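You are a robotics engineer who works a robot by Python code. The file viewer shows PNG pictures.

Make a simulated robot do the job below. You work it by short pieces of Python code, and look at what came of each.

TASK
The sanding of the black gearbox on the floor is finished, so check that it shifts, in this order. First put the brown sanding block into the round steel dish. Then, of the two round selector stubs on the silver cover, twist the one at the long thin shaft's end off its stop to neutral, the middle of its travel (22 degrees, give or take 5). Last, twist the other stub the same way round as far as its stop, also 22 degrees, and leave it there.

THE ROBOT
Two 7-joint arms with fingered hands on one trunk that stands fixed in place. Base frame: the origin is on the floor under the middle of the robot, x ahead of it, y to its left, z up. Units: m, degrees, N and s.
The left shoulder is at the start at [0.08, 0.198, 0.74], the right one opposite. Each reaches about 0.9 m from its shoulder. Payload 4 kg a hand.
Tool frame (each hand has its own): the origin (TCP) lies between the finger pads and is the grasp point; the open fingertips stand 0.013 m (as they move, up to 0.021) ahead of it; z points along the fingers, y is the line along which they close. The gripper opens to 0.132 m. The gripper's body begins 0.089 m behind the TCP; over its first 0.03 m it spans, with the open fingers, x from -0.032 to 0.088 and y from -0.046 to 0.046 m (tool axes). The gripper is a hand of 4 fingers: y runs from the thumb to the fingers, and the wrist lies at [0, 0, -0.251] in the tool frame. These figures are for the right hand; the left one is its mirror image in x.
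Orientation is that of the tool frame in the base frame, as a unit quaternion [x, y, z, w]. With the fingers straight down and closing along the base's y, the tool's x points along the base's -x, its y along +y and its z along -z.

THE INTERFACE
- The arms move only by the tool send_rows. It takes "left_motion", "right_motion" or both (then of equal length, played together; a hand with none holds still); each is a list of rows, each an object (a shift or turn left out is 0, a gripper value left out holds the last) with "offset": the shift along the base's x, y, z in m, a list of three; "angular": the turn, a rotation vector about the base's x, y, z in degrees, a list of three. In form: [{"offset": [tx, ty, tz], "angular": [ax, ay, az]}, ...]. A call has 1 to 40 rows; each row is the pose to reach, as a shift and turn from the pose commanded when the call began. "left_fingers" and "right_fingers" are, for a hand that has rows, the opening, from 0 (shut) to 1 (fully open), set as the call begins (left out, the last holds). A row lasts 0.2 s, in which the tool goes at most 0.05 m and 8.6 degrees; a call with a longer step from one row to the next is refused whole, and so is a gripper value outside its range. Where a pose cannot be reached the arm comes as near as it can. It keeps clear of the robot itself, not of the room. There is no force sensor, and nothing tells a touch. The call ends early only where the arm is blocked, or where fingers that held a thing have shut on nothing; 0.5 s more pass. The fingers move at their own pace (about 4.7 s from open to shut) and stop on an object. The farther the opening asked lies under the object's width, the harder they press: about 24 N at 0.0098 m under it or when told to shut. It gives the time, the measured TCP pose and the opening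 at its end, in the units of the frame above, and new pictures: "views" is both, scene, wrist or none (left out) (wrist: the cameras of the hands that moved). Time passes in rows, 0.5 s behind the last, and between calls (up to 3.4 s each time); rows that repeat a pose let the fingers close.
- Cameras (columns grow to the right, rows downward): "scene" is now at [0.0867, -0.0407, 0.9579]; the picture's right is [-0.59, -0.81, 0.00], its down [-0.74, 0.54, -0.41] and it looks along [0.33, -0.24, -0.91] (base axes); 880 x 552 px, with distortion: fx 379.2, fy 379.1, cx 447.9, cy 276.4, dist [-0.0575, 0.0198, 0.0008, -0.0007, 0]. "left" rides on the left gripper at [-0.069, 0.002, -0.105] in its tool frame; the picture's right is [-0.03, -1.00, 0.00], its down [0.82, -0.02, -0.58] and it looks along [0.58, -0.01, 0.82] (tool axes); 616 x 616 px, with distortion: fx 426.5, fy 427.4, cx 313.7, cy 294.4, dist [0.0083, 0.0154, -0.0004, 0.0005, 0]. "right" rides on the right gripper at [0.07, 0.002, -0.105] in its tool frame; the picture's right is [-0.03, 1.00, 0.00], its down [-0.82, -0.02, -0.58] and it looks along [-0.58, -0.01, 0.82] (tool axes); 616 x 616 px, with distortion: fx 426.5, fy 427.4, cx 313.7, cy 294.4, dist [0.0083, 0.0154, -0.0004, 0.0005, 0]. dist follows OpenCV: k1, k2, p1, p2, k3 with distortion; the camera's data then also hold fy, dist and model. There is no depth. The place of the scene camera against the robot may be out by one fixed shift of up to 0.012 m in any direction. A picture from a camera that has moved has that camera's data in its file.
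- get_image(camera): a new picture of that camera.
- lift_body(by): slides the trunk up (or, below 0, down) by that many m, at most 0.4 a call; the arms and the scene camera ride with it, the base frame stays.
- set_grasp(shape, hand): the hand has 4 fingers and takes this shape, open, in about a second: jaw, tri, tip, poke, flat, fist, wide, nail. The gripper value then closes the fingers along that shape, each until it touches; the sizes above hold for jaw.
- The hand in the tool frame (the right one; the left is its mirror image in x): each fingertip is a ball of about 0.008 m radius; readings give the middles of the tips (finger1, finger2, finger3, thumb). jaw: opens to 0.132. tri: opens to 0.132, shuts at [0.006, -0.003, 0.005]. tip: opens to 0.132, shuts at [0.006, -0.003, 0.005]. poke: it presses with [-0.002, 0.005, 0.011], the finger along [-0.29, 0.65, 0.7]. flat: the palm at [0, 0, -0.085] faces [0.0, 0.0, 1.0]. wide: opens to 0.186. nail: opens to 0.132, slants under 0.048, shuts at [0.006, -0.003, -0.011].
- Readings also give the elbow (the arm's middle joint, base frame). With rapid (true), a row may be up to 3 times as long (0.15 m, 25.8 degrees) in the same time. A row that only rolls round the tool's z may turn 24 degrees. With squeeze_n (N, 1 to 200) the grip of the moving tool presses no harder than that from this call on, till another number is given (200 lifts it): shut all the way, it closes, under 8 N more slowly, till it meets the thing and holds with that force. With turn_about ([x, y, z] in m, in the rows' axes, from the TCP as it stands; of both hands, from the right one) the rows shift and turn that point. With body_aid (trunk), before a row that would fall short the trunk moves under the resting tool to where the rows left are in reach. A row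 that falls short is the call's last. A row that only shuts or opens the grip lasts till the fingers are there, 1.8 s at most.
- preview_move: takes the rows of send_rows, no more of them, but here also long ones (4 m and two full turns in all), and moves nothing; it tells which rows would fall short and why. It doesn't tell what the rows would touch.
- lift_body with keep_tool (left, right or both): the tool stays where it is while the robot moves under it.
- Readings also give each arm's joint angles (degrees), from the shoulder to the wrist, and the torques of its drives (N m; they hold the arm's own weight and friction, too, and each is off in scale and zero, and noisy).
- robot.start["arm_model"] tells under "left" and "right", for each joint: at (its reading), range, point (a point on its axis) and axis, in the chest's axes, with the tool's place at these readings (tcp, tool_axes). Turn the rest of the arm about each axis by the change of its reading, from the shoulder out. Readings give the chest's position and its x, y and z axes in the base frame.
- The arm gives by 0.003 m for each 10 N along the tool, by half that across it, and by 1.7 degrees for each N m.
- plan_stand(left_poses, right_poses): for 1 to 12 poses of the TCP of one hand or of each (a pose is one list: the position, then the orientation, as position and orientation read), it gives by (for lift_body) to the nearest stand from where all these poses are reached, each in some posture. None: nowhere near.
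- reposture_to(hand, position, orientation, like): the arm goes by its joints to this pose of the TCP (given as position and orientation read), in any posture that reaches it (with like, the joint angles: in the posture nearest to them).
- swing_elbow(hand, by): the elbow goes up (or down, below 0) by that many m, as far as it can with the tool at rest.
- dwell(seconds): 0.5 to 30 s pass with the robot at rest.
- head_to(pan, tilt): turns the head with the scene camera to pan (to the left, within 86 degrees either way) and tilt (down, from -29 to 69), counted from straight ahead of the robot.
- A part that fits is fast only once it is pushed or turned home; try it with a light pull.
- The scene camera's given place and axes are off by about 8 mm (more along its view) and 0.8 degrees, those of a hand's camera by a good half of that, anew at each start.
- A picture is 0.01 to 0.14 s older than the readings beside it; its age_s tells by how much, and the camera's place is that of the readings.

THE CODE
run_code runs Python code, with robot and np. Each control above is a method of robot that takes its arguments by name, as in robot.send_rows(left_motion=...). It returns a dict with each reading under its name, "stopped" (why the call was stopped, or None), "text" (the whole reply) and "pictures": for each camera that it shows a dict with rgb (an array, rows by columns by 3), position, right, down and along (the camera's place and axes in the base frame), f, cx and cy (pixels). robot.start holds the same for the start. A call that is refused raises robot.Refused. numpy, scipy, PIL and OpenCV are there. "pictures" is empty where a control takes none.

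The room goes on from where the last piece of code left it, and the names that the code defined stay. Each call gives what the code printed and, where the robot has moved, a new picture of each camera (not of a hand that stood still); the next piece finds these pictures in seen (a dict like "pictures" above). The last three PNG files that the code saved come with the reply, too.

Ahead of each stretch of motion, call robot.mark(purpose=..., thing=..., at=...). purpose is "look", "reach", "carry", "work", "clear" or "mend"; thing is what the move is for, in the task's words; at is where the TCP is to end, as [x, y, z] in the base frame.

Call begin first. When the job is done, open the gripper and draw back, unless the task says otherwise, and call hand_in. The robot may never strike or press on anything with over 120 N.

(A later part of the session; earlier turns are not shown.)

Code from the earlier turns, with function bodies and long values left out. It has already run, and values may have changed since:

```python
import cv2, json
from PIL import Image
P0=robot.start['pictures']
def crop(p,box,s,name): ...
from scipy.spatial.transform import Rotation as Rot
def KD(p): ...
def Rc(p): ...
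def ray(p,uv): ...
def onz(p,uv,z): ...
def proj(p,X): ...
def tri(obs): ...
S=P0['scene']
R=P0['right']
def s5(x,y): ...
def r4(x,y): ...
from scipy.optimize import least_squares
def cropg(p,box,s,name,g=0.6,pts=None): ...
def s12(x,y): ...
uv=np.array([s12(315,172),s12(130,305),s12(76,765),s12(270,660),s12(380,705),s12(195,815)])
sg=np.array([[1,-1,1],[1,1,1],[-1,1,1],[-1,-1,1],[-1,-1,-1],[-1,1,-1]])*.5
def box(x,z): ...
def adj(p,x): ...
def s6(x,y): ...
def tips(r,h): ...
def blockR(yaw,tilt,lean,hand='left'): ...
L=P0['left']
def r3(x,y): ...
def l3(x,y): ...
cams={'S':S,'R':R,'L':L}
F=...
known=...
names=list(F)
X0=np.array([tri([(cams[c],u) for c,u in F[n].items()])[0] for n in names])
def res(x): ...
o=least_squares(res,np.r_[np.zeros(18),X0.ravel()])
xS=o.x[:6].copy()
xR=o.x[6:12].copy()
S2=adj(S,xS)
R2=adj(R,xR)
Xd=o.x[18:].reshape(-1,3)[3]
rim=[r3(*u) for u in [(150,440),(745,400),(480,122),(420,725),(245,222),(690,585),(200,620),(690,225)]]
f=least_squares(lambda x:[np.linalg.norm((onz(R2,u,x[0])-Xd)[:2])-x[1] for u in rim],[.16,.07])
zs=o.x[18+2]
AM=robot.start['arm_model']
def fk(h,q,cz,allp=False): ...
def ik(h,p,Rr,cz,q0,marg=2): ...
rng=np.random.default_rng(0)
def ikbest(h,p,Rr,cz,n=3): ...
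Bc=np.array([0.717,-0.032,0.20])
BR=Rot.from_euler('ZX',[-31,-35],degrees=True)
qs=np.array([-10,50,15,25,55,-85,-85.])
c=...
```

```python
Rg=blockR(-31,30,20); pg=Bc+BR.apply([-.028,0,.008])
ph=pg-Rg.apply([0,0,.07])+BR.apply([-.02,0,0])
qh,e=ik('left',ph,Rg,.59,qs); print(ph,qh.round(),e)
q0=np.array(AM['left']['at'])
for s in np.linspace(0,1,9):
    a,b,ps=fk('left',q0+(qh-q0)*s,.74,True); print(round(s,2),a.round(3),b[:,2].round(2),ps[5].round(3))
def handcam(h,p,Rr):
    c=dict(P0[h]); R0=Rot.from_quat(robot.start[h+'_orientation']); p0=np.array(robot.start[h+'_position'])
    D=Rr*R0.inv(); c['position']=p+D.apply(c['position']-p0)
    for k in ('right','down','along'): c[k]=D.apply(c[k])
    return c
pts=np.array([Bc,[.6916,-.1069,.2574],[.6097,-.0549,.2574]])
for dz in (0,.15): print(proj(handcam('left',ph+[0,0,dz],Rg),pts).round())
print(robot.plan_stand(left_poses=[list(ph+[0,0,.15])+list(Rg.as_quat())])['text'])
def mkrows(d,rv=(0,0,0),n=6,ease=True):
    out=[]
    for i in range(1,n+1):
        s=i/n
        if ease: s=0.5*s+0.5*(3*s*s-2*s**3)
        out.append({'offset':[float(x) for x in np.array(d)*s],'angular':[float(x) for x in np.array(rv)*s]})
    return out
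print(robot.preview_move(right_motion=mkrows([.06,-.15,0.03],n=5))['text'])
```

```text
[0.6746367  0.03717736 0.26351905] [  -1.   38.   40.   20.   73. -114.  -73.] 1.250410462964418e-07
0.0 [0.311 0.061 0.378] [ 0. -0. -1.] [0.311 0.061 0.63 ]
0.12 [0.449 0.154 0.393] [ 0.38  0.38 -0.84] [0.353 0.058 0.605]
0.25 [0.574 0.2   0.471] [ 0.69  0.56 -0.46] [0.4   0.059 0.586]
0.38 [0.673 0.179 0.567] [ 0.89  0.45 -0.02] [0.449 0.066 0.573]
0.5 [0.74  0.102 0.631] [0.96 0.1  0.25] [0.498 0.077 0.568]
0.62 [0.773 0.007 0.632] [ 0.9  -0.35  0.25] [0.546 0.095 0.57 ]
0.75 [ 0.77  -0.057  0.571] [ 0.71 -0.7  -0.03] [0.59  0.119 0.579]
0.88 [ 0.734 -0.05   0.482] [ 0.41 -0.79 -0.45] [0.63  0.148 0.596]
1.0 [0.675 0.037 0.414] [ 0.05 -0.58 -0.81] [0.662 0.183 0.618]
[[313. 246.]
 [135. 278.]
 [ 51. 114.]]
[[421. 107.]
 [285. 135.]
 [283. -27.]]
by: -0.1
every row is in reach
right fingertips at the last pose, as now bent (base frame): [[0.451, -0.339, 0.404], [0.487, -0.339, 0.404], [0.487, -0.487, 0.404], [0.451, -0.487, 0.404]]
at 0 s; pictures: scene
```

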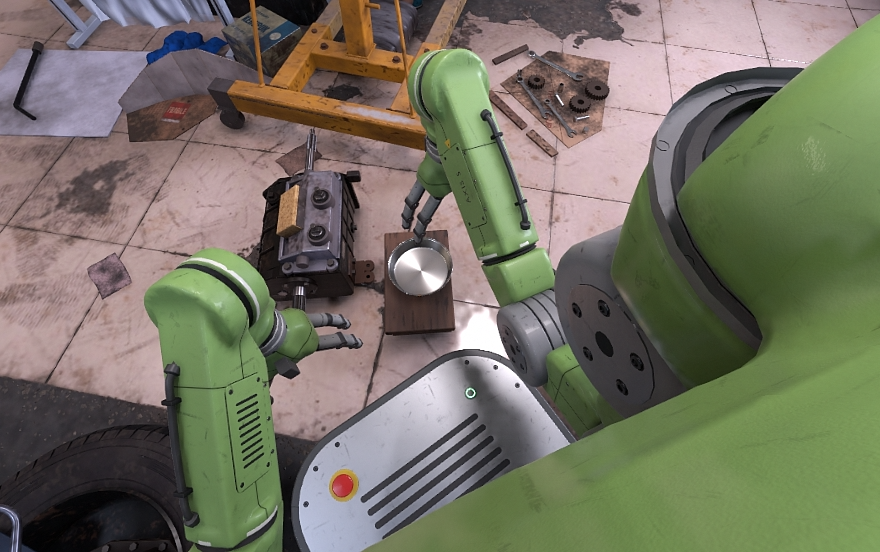

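```python
robot.mark(purpose='reach',thing='brown sanding block',at=[float(x) for x in pg])
def show(r,h):
    print({k:v for k,v in r.items() if k.startswith(h) or k in('t','stopped','chest position','trunk travel left (down, up)')})
try:
    r=robot.reposture_to(hand='left',position=[float(x) for x in ph+[0,0,.15]],orientation=[float(x) for x in Rg.as_quat()],like=[float(x) for x in qh])
    print(r['text'])
except robot.Refused as ex: print('refused',ex)
```

```text
t: 5.9
left_position: [0.6774, 0.036, 0.4085]
left_orientation: [0.931, -0.204, 0.098, 0.287]
left_grip_width: 0.1316
left_shape: jaw
left_fingertips: [[-0.0179, 0.0745, 0.0054], [0.0181, 0.0735, 0.0051], [0.0183, -0.0742, 0.0047], [-0.0181, -0.0743, 0.0051]]
left_joint angles: [-1.6, 36.8, 45.4, 14.5, 70.7, -110.4, -75.0]
left_joint torques: [0.27, 24.18, 9.34, 5.43, 0.43, 0.31, -0.03]
left_elbow: [0.3525, 0.1877, 0.6137]
right_position: [0.4086, -0.2617, 0.3784]
right_orientation: [0.0, 1.0, 0.0, -0.001]
right_grip_width: 0.1319
right_shape: jaw
right_fingertips: [[0.0179, 0.0744, 0.0046], [-0.0187, 0.0744, 0.0049], [-0.0184, -0.0737, 0.0054], [0.0176, -0.073, 0.0051]]
right_joint angles: [11.3, -37.2, 85.8, 69.6, 105.3, 164.4, 4.0]
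right_joint torques: [1.25, 7.59, 11.91, 6.1, 0.02, 0.16, 0.17]
right_elbow: [0.1261, -0.2066, 0.5179]
trunk travel left (down, up): [-0.146, 0.694]
chest position: [0.0017, -0.0007, 0.7366]
chest axes: [[1.0, 0.0, -0.0025], [0.0, 1.0, 0.0003], [0.0025, -0.0003, 1.0]]
head pan, tilt: [-35.9, 65.8]
stopped (right hand): the arm was blocked (arm near the robot's body); the commanded pose is now the measured one
at 6 s; pictures: scene, left
```

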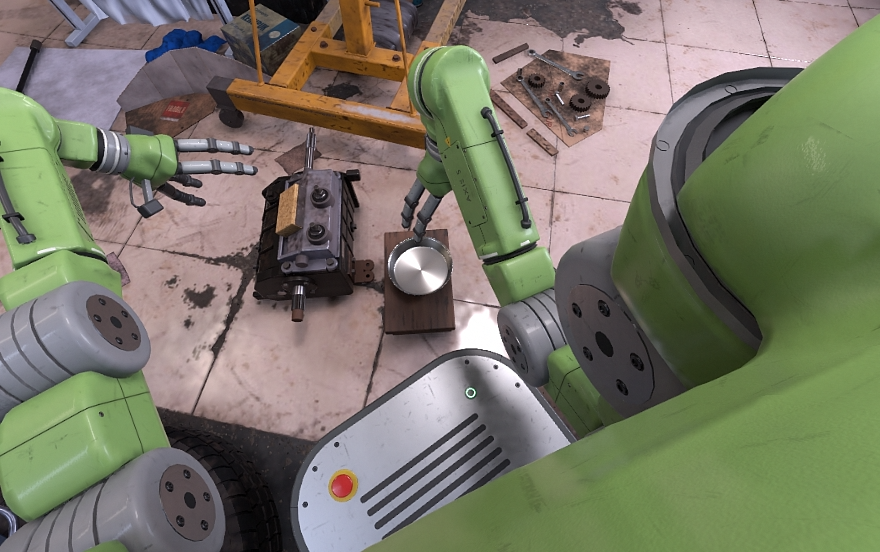

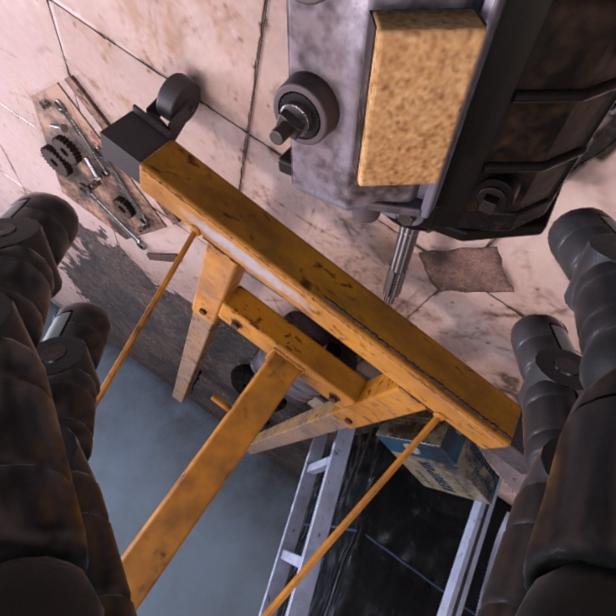

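```python
r1=r; L1=seen['left']; S1=seen['scene']
cropg(L1,(260,0,520,240),5,'a.png',g=0.7)
cropg(L1,(262,62,346,152),12,'b.png',g=0.6)
cropg(S1,(160,120,280,220),8,'c.png',g=0.8,pts=proj(adj(S1,xS),tips(r1,'left')))
```

```text
at 6 s; pictures: a.png, b.png, c.png
```

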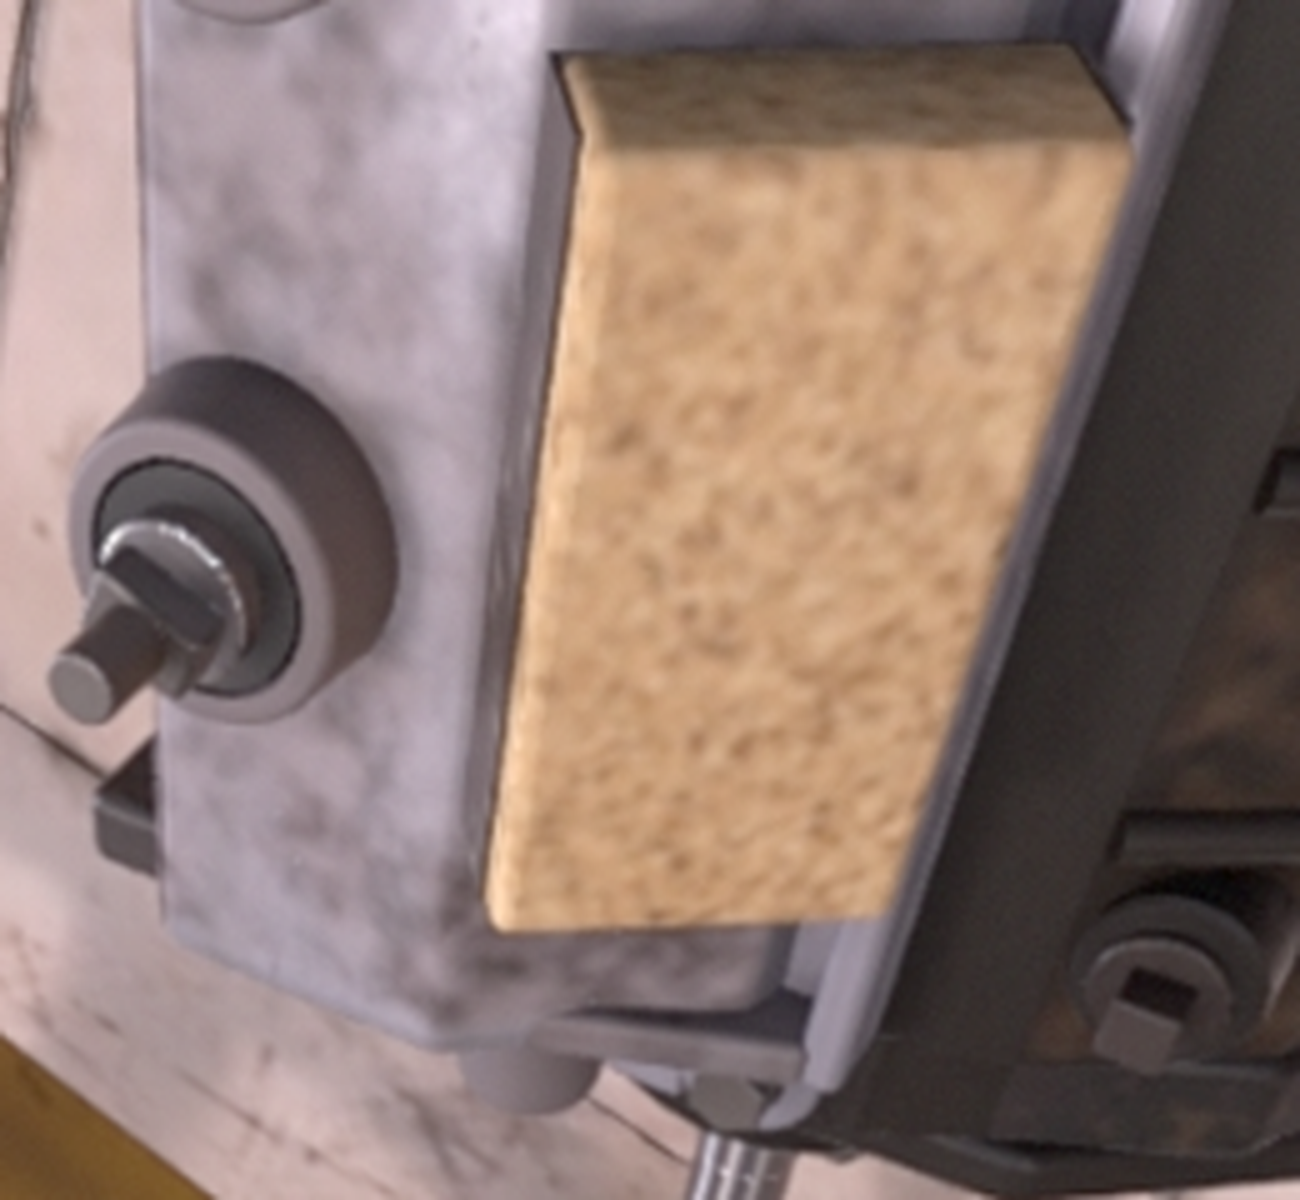

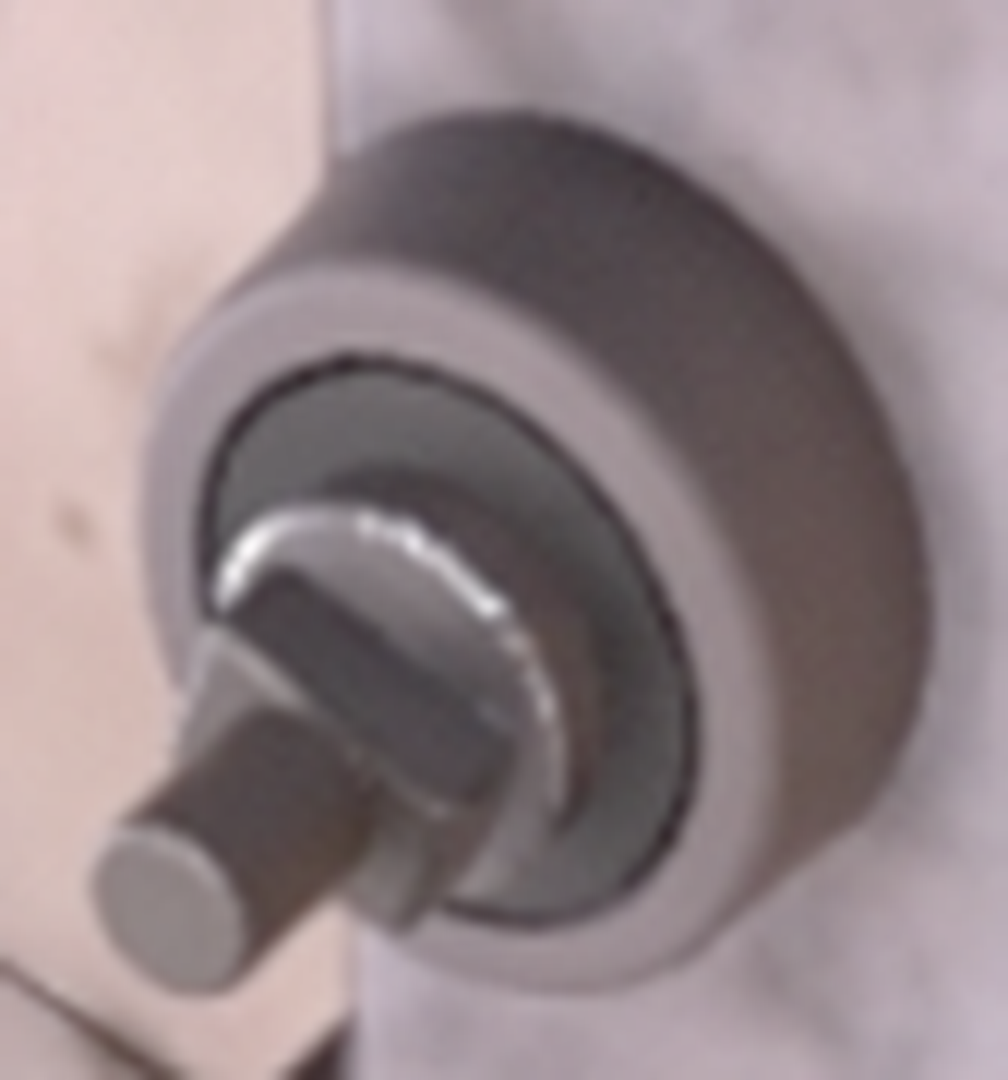

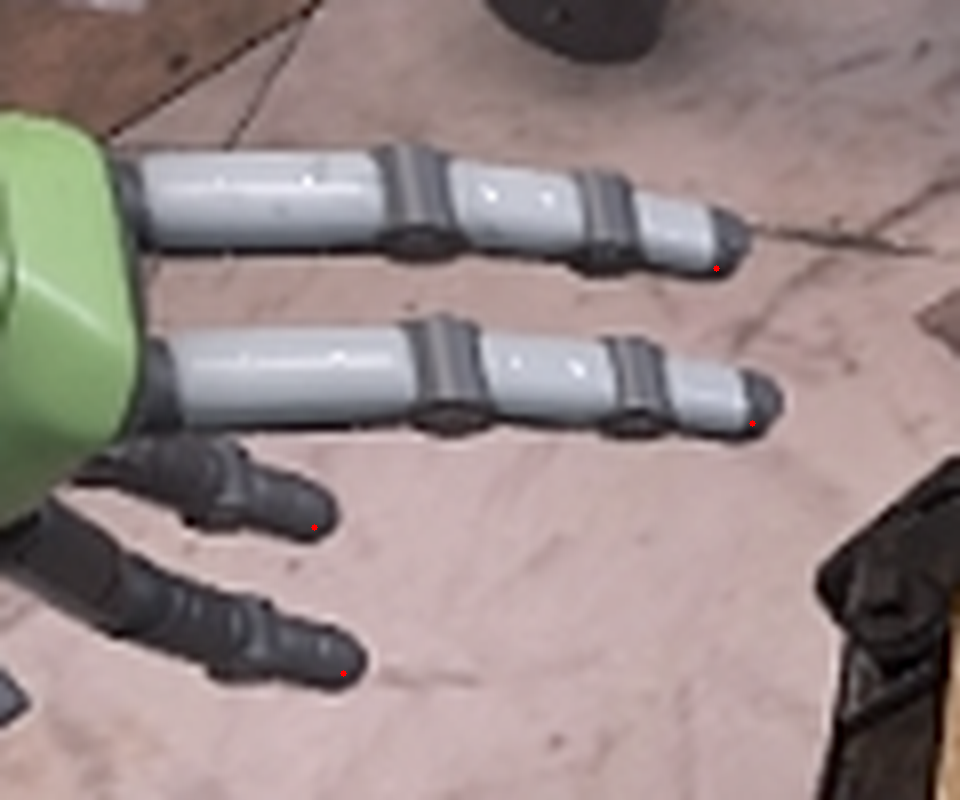

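```python
def sphere_outline(p,C,rad,n=40):
    d=C-np.array(p['position']); Ld=np.linalg.norm(d); d/=Ld; a=np.cross(d,[0.3,0.5,0.8]);a/=np.linalg.norm(a);b=np.cross(d,a)
    t=np.linspace(0,2*np.pi,n,endpoint=False); rr=rad*Ld/np.sqrt(Ld**2-rad**2)
    return proj(p,C+rr*(np.outer(np.cos(t),a)+np.outer(np.sin(t),b)))
def tipview(p,T,name):
    pts=np.vstack([sphere_outline(p,C,.008) for C in T])
    cropg(p,(0,175,130,385),5,'t1.png',.5,pts);cropg(p,(486,175,616,385),5,'t2.png',.5,pts)
    Image.fromarray(np.hstack([np.array(Image.open('t1.png')),np.array(Image.open('t2.png'))])).save(name)
    import os; os.remove('t1.png');os.remove('t2.png')
tipview(L1,tips(r1,'left'),'a.png'); tipview(R,tips(robot.start,'right'),'b.png')
print(proj(L1,tips(r1,'left')),proj(R,tips(robot.start,'right')))
def l5(x,y): return (260+x/5-.5,y/5-.5)
uvL=np.array([l5(500,937),l5(885,917),l5(1138,143),l5(598,155),l5(552,52),l5(1072,42)])
for a,b in zip(uv,uvL): print(tri([(S2,a),(L1,b)]))
print(tri([(S2,F['stub1']['S']),(L1,(262+172/12-.5,62+910/12-.5)),(R2,F['stub1']['R'])]))
```

```text
[[ 44.4232964  215.68583065]
 [ 84.94558337 318.09491752]
 [534.00855304 328.70071631]
 [576.33635146 228.47374718]] [[583.2445157  216.84423501]
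 [544.34940299 319.97399726]
 [ 95.41934443 327.3253485 ]
 [ 56.26125776 229.64185401]]
(array([ 0.7543, -0.0752,  0.2306]), [0.0005, 0.0005])
(array([ 0.7783, -0.0316,  0.1956]), [0.0007, 0.0007])
(array([0.682 , 0.0233, 0.1987]), [0.0006, 0.0006])
(array([ 0.6562, -0.0196,  0.2329]), [0.0006, 0.0006])
(array([ 0.6483, -0.0316,  0.2155]), [0.0005, 0.0005])
(array([0.675 , 0.0105, 0.1769]), [0.0003, 0.0003])
(array([ 0.6927, -0.1066,  0.2567]), [0.0003, 0.0002, 0.0001])
at 6 s; pictures: a.png, b.png
```

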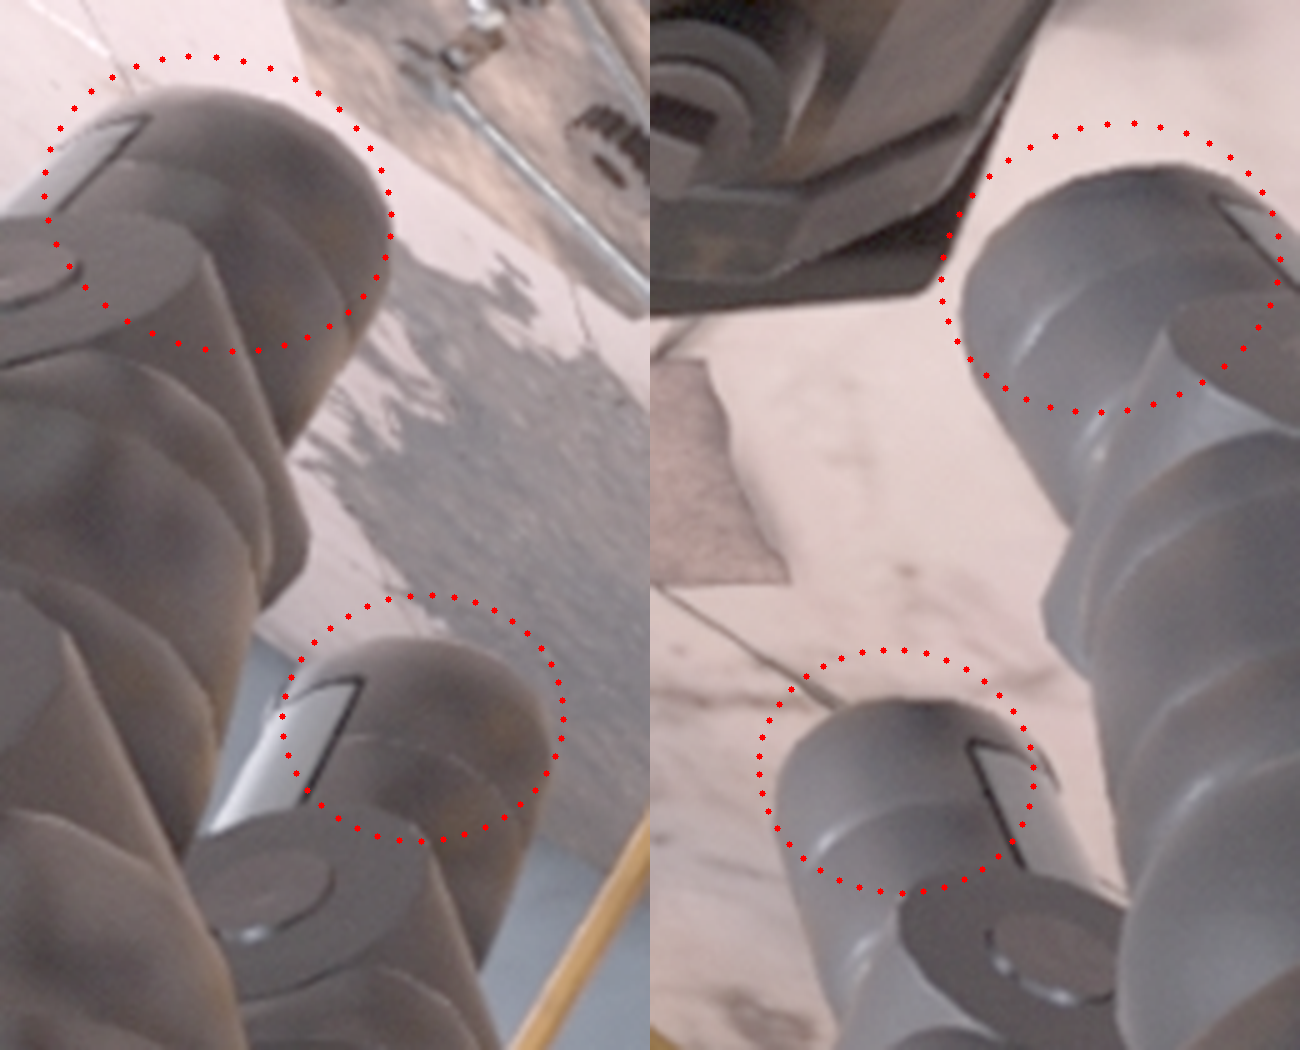

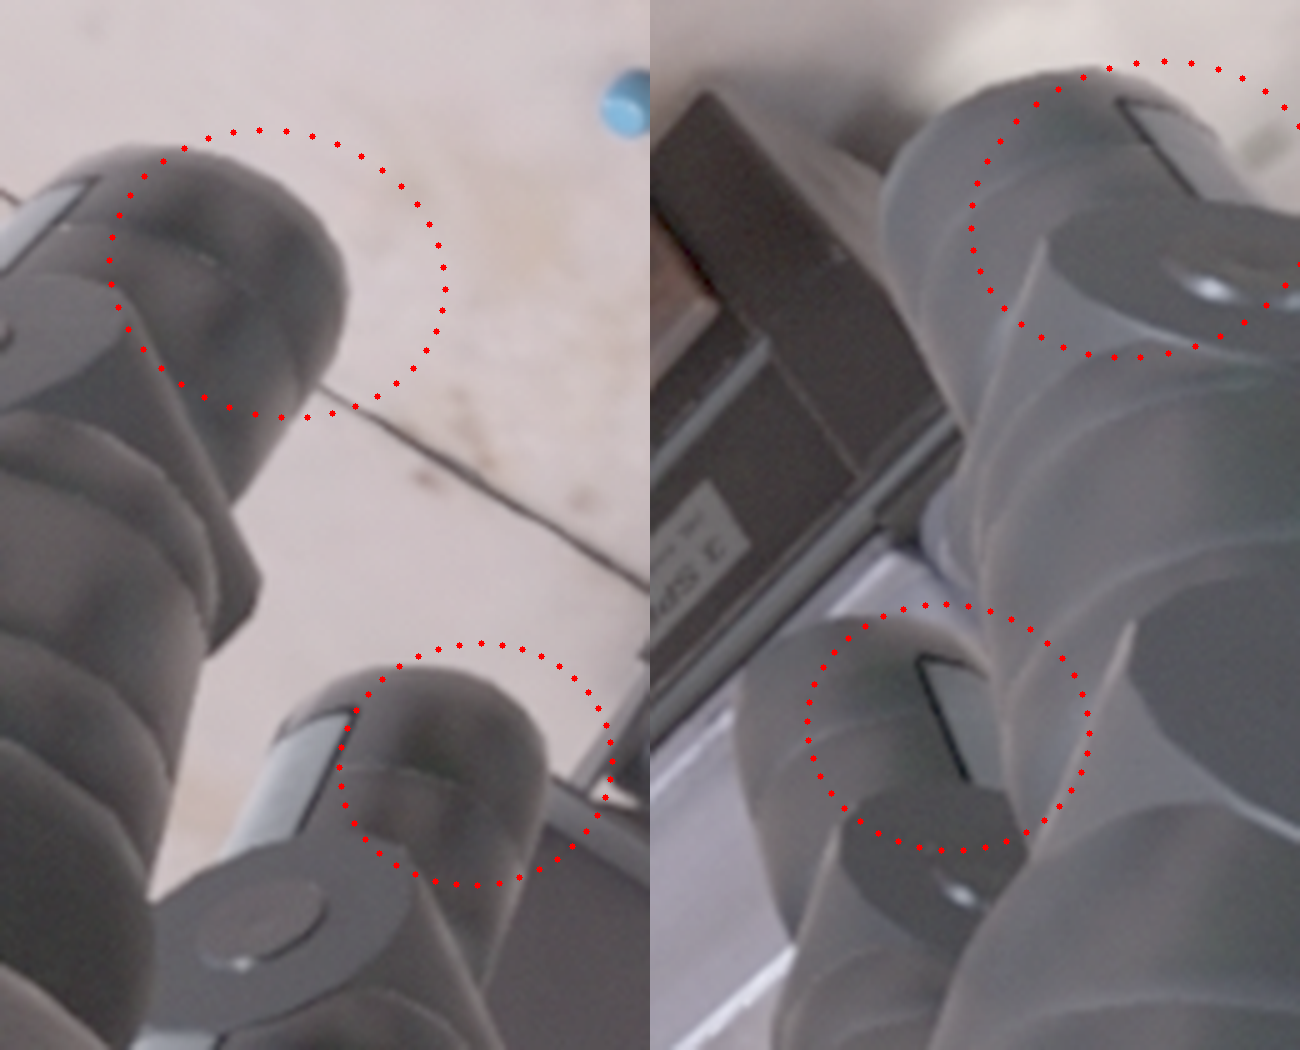

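```python
def adjc(p,x):
    q=dict(p); R0=Rc(p); Rm=R0@Rot.from_rotvec(np.radians(x[3:6])).as_matrix()
    q['position']=np.array(p['position'])+R0@x[:3]; q['right'],q['down'],q['along']=Rm.T; return q
V={'S':(S,'S'),'R':(R,'R'),'L':(L,'L'),'L1':(L1,'L'),'S1':(S1,'S')}
def ntips(r,h):
    T=np.array([[.018,.074,.005],[-.018,.074,.005],[-.018,-.074,.005],[.018,-.074,.005]])*([1,1,1] if h=='right' else [-1,1,1])
    return np.array(r[h+'_position'])+Rot.from_quat(r[h+'_orientation']).apply(T)
KN=[('S',X,u,.9) for X,u in known]
KN+=[('L1',X,u,2.) for X,u in zip(ntips(r1,'left'),[(44.4,222.2),(82.9,326.6),(537.5,338.2),(579.8,236.5)])]
KN+=[('R',X,u,2.) for X,u in zip(ntips(robot.start,'right'),[(565.2,218.3),(529.8,322.5),(82.4,331.3),(36.3,232.6)])]
def s8(x,y): return (160+x/8-.5,120+y/8-.5)
KN+=[('S1',X,u,.7) for X,u in zip(ntips(r1,'left'),[s8(335,659),s8(305,512),s8(713,242),s8(746,403)])]
F['stub1']['L1']=(262+172/12-.5,62+910/12-.5); F['boss1']['L1']=(262+452/12-.5,62+645/12-.5)
F['cov']['L1']=l5(160,925); F['spot']['L1']=l5(40,527)
BO={'S':uv,'L1':uvL}
def boxp(b): return b[:3]+Rot.from_euler('ZYX',b[3:6],degrees=True).apply(sg*b[6:9])
CX={k:np.zeros(6) for k in 'SRL'}
def cam(v): return adjc(V[v][0],CX[V[v][1]])
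def BA():
    global XP,BX
    names=list(F)
    X0=np.array([tri([(cam(c),u) for c,u in F[n].items()])[0] for n in names])
    def res(x,verb=False):
        cx=dict(zip('SRL',x[:18].reshape(3,6))); cs={v:adjc(p,cx[k]) for v,(p,k) in V.items()}
        b=x[18:27]; X=dict(zip(names,x[27:].reshape(-1,3))); r=[]
        for n in names:
            for c,u in F[n].items():
                e=proj(cs[c],X[n])[0]-u; r+=list(e/(0.6 if c[0]=='S' else 1.2))
                if verb and np.abs(e).max()>1.5: print(n,c,e.round(1))
        for c,Xk,u,s in KN:
            e=proj(cs[c],Xk)[0]-u; r+=list(e/s)
            if verb and np.abs(e).max()>1.5: print('tip',c,e.round(1))
        for c,u in BO.items():
            e=np.nan_to_num(proj(cs[c],boxp(b))-u); r+=list(e.ravel()/(0.7 if c[0]=='S' else 2))
        r+=[X['spot'][2]/.001,(X['c1'][2]-X['c2'][2])/.001,(X['c1'][2]-X['c3'][2])/.001,(X['dish'][2]-X['c1'][2]-.006)/.005]
        r+=list((X['stub1']-X['boss1'])[:2]/.001)
        r+=list(x[:3]/.008)+list(x[3:6]/.5)+list(x[6:9]/.003)+list(x[9:12]/.3)+list(x[12:15]/.003)+list(x[15:18]/.3)
        return np.array(r)
    o=least_squares(res,np.r_[CX['S'],CX['R'],CX['L'],Bc,-31,0,-35,.11,.06,.025,X0.ravel()],x_scale='jac')
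    res(o.x,True)
    for i,k in enumerate('SRL'): CX[k]=o.x[6*i:6*i+6].copy(); print(k,CX[k].round(4))
    BX=o.x[18:27].copy(); XP=dict(zip(names,o.x[27:].reshape(-1,3))); print('box',BX.round(4),o.cost)
    for n in names: print(n,XP[n].round(4))
np.set_printoptions(suppress=True)
BA()
```

```text
stub1 S [0.2 2.9]
stub1 R [ 1.7 -2.3]
stub1 L1 [-1.3  5.1]
boss1 S [0.6 2.1]
boss1 R [ 1.4 -2.7]
boss1 L1 [-2.1  4.3]
shaft S [ 1.5 -2.2]
shaft R [ 5.3 -2.9]
dish R [ 0.3 -1.9]
c1 S [ 2.4 -1.4]
c1 R [4.3 0.6]
c2 R [ 1.4 -1.6]
c3 S [ 1.1 -9.1]
c3 R [-1.4  4.4]
c3 L [-9.5 10.4]
cov S [2.  2.7]
cov R [ 4.1 -4.4]
cov L1 [-2.3  8.8]
spot S [  9. -13.]
spot R [-14.   15.8]
spot L1 [ 33.1 -32.2]
plug S [-0.2 -1.8]
plug R [ 1.5 -3.4]
tip S [-13.8   3.6]
tip S [-11.5   3.2]
tip S [-18.3  -1.6]
tip S [-15.6  -1. ]
tip L1 [-3.6  3.5]
tip L1 [-4.4  8.9]
tip L1 [  2.  -14.7]
tip L1 [  1.  -12.5]
tip R [2.2 5.1]
tip R [-3.8 -4.6]
tip R [-2.1 -3.9]
tip S1 [ 49.7 -25.2]
tip S1 [ 50.2 -25.5]
tip S1 [-41.3  37.2]
tip S1 [-42.7  34.1]
S [ 0.0831 -0.0419  0.005  -2.7098 -5.3327 -2.1524]
R [ 0.0048 -0.0033  0.0007 -0.9983 -0.0871 -0.7753]
L [-0.0138  0.0025  0.004   1.941   4.5034  2.4048]
box [  0.7113  -0.0142   0.2073 -27.5619   1.4768 -30.0697   0.1089   0.0605
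   0.0259] 15224.113113337464
stub1 [ 0.6948 -0.0953  0.2487]
boss1 [ 0.6951 -0.0945  0.2154]
shaft [ 1.0942 -0.1785  0.06  ]
dish [ 0.4428 -0.2113  0.1225]
c1 [ 0.5791 -0.1914  0.1237]
c2 [ 0.5012 -0.3258  0.1236]
c3 [ 0.367  -0.0747  0.1248]
cov [ 0.765  -0.1514  0.1971]
hole [ 0.6219 -0.1027 -0.0578]
spot [ 0.714  -0.2185  0.0075]
plug [ 0.7565 -0.1303 -0.0428]
at 6 s; pictures: none, as the robot has not moved
```

```python
KN=KN[:-4]+[('S1',X,u,.7) for X,u in zip(ntips(r1,'left'),[s8(746,403),s8(713,242),s8(305,512),s8(335,659)])]
del F['spot']['L1']
CX={k:np.zeros(6) for k in 'SRL'}
BA()
```

```text
tip L1 [0.2 1.8]
tip L1 [-0.5 -1.9]
tip R [ 0.7 -2.8]
S [-0.0086 -0.009   0.0189 -0.6247  0.0998 -0.7703]
R [ 0.0047 -0.0023 -0.0003 -0.6266 -0.1953  0.2506]
L [-0.0006 -0.0015  0.0013  0.4756  0.0512 -0.0759]
box [  0.7092  -0.0309   0.2058 -29.7769   0.3417 -35.2778   0.1086   0.0604
   0.0247] 25.805065303669426
stub1 [ 0.6887 -0.1047  0.2568]
boss1 [ 0.6885 -0.1046  0.2253]
shaft [ 1.0168 -0.2038  0.1056]
dish [ 0.4443 -0.21    0.1198]
c1 [ 0.5873 -0.1944  0.1097]
c2 [ 0.5058 -0.3297  0.1098]
c3 [ 0.367  -0.0622  0.1095]
cov [ 0.7539 -0.1631  0.2097]
hole [ 0.5818 -0.124   0.019 ]
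spot [ 0.6906 -0.2008  0.    ]
plug [ 0.6948 -0.1525  0.0378]
at 6 s; pictures: none, as the robot has not moved
```

```python
r=robot.lift_body(by=-0.14); print(r['text']); r2=r
```

```text
t: 8.1
left_position: [0.6773, 0.0374, 0.269]
left_orientation: [0.931, -0.203, 0.098, 0.287]
left_grip_width: 0.1316
left_shape: jaw
left_fingertips: [[-0.0179, 0.0745, 0.0054], [0.0181, 0.0735, 0.0051], [0.0183, -0.0742, 0.0047], [-0.0181, -0.0743, 0.0051]]
left_joint angles: [-1.6, 36.9, 44.0, 16.1, 70.9, -110.7, -74.7]
left_joint torques: [0.01, 24.22, 9.33, 5.54, 0.48, 0.24, -0.04]
left_elbow: [0.3502, 0.1927, 0.4738]
right_position: [0.409, -0.2624, 0.2393]
right_orientation: [0.0, 1.0, 0.0, -0.001]
right_grip_width: 0.1319
right_shape: jaw
right_fingertips: [[0.0179, 0.0744, 0.0046], [-0.0187, 0.0744, 0.0049], [-0.0184, -0.0737, 0.0054], [0.0176, -0.073, 0.0051]]
right_joint angles: [11.3, -36.4, 84.3, 70.4, 104.7, 165.1, 3.4]
right_joint torques: [1.19, 8.34, 11.73, 6.02, -0.04, 0.25, 0.15]
right_elbow: [0.1312, -0.209, 0.3782]
trunk travel left (down, up): [-0.006, 0.834]
chest position: [0.0017, -0.001, 0.6002]
chest axes: [[1.0, 0.0, -0.0026], [0.0, 1.0, 0.0003], [0.0026, -0.0003, 1.0]]
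head pan, tilt: [-35.9, 65.8]
at 8 s; pictures: scene, right, left
```

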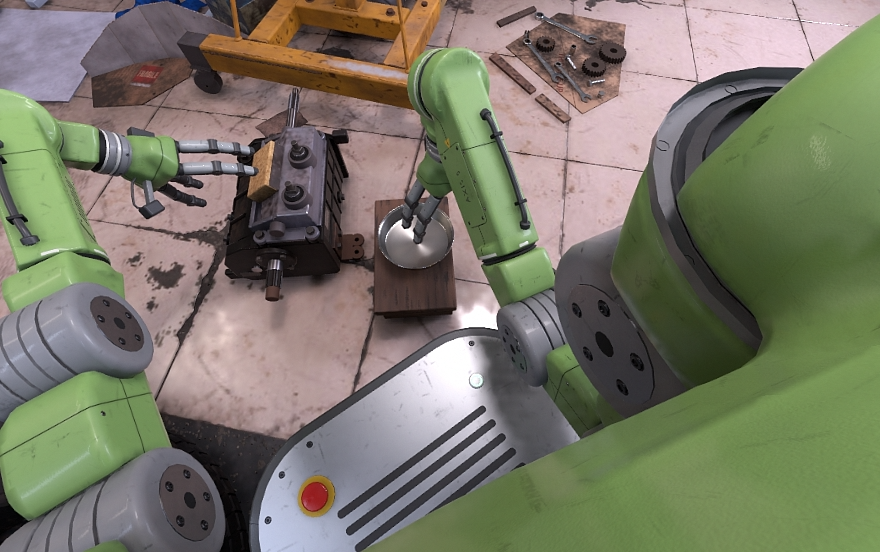

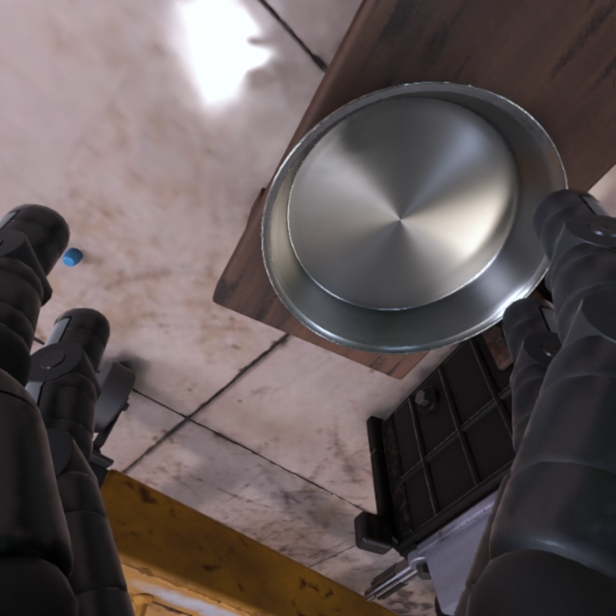

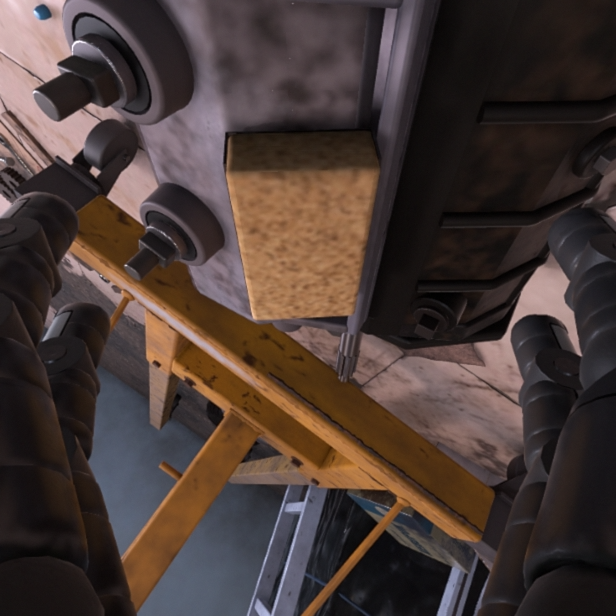

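```python
L2=seen['left'];R2i=seen['right'];S2i=seen['scene']
cropg(L2,(210,100,430,340),5,'a.png',.6)
cropg(L2,(20,0,240,290),5,'b.png',.6)
cropg(R2i,(200,70,580,400),3,'c.png',.7)
```

```text
at 8 s; pictures: a.png, b.png, c.png
```

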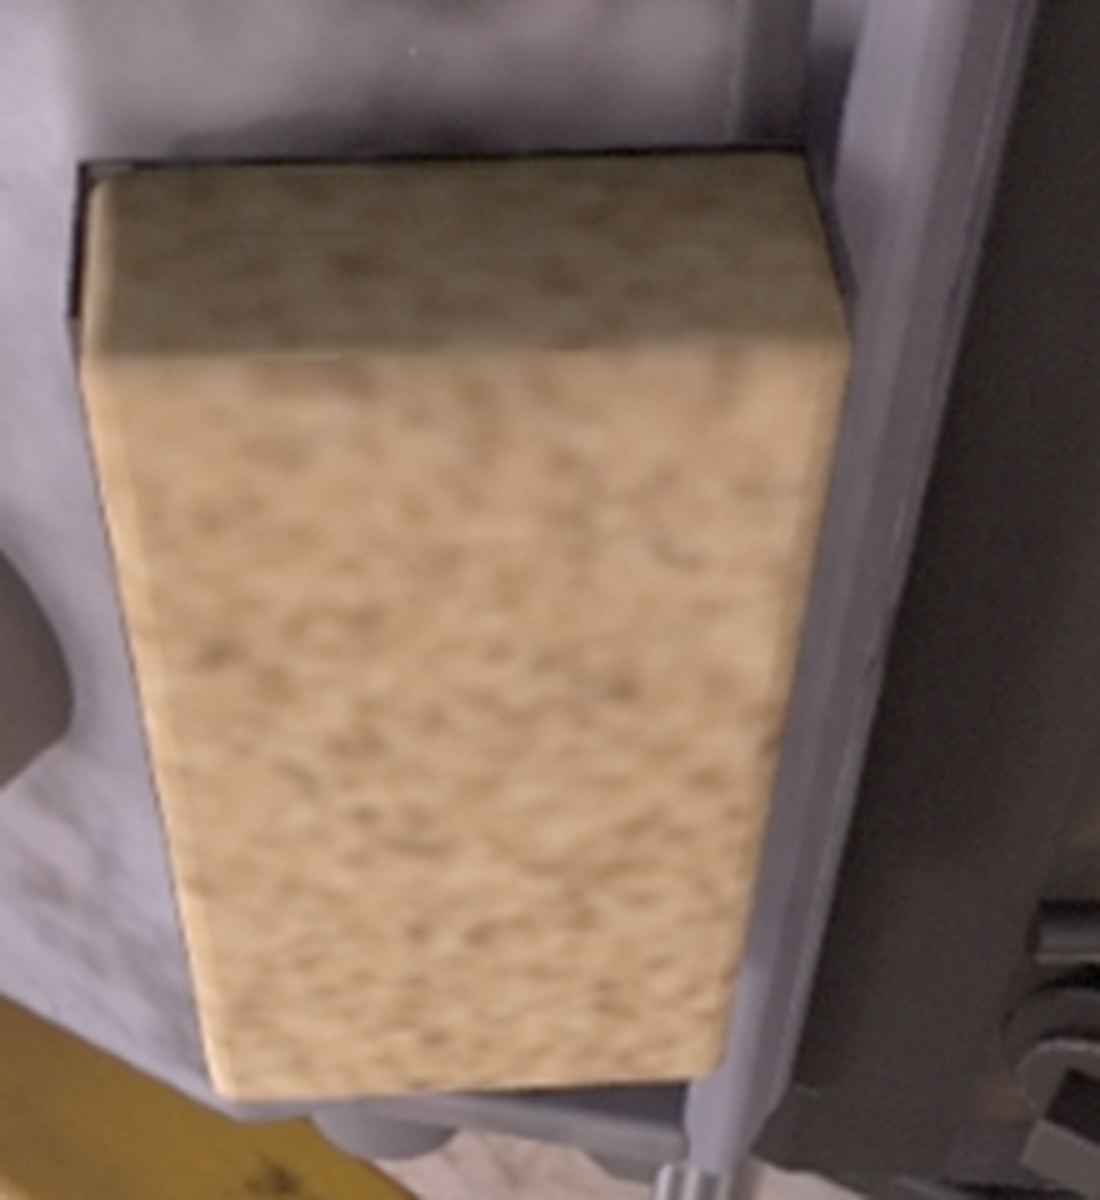

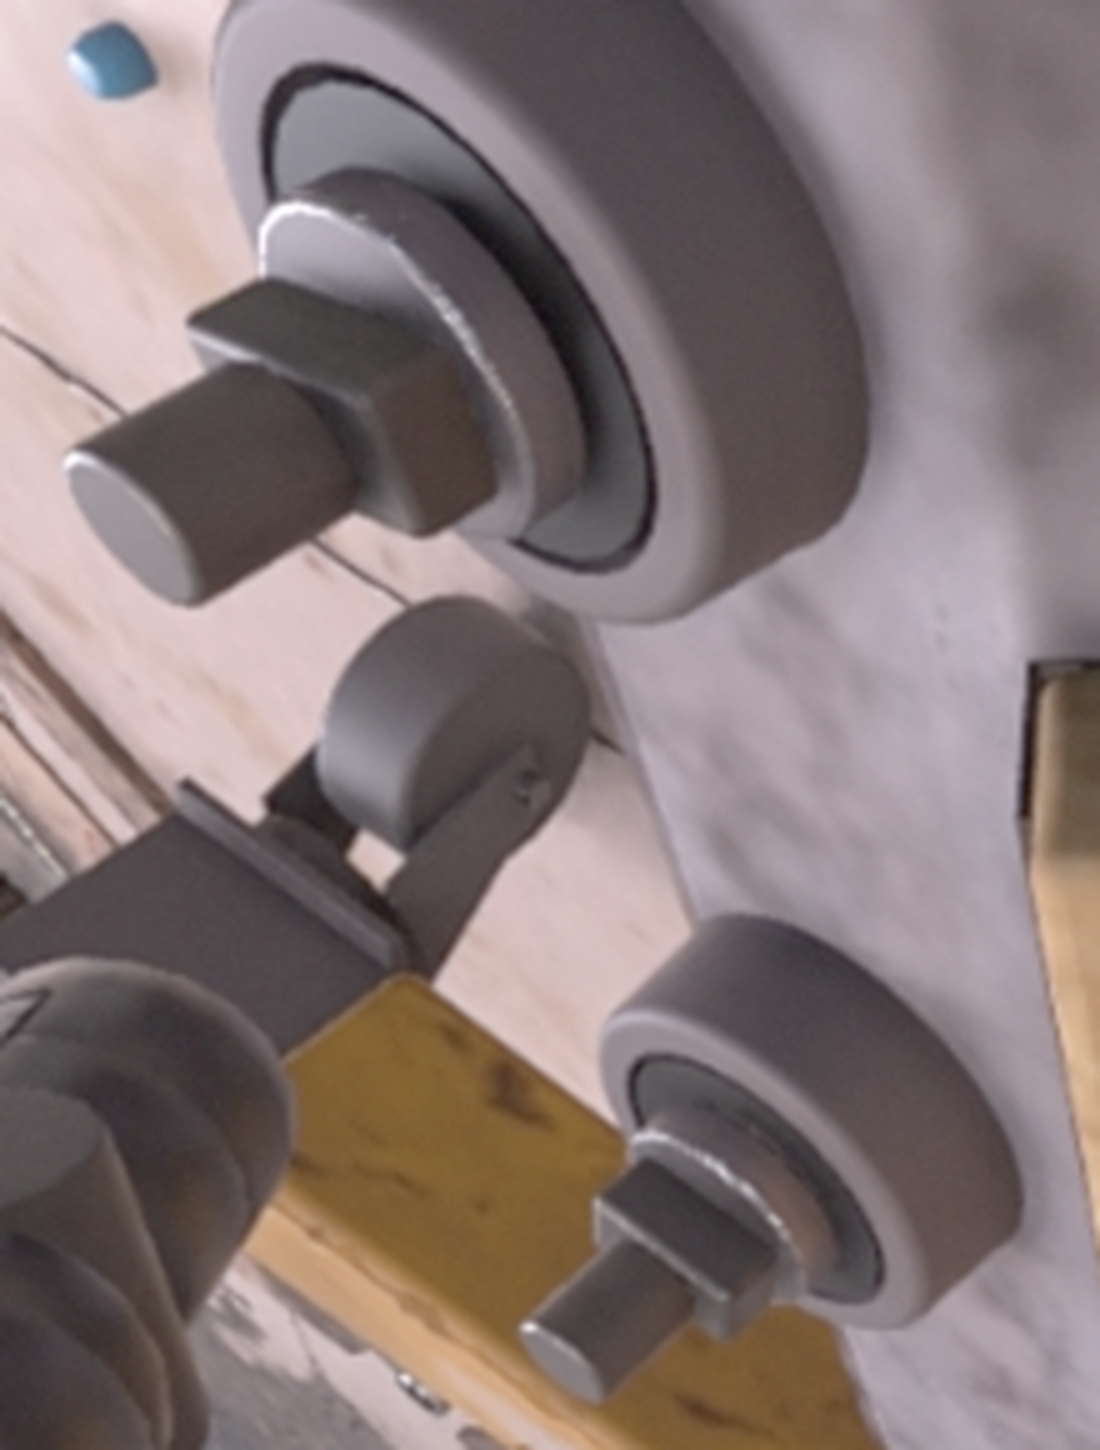

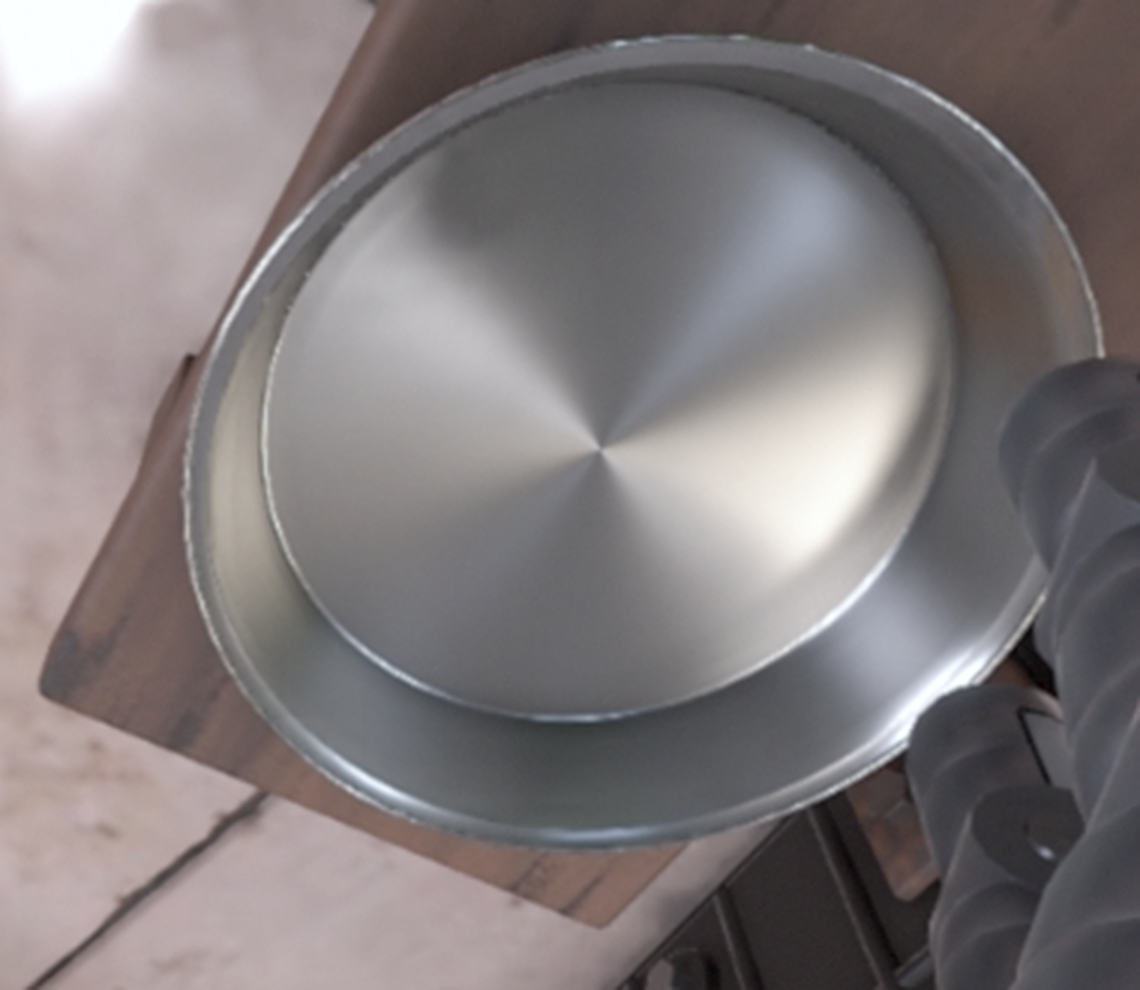

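```python
cropg(S2i,(230,115,350,255),9,'d.png',.6)
cropg(L2,(25,10,155,130),9,'e.png',.55)
cropg(L2,(118,205,198,285),14,'f.png',.55)
```

```text
at 8 s; pictures: d.png, e.png, f.png
```

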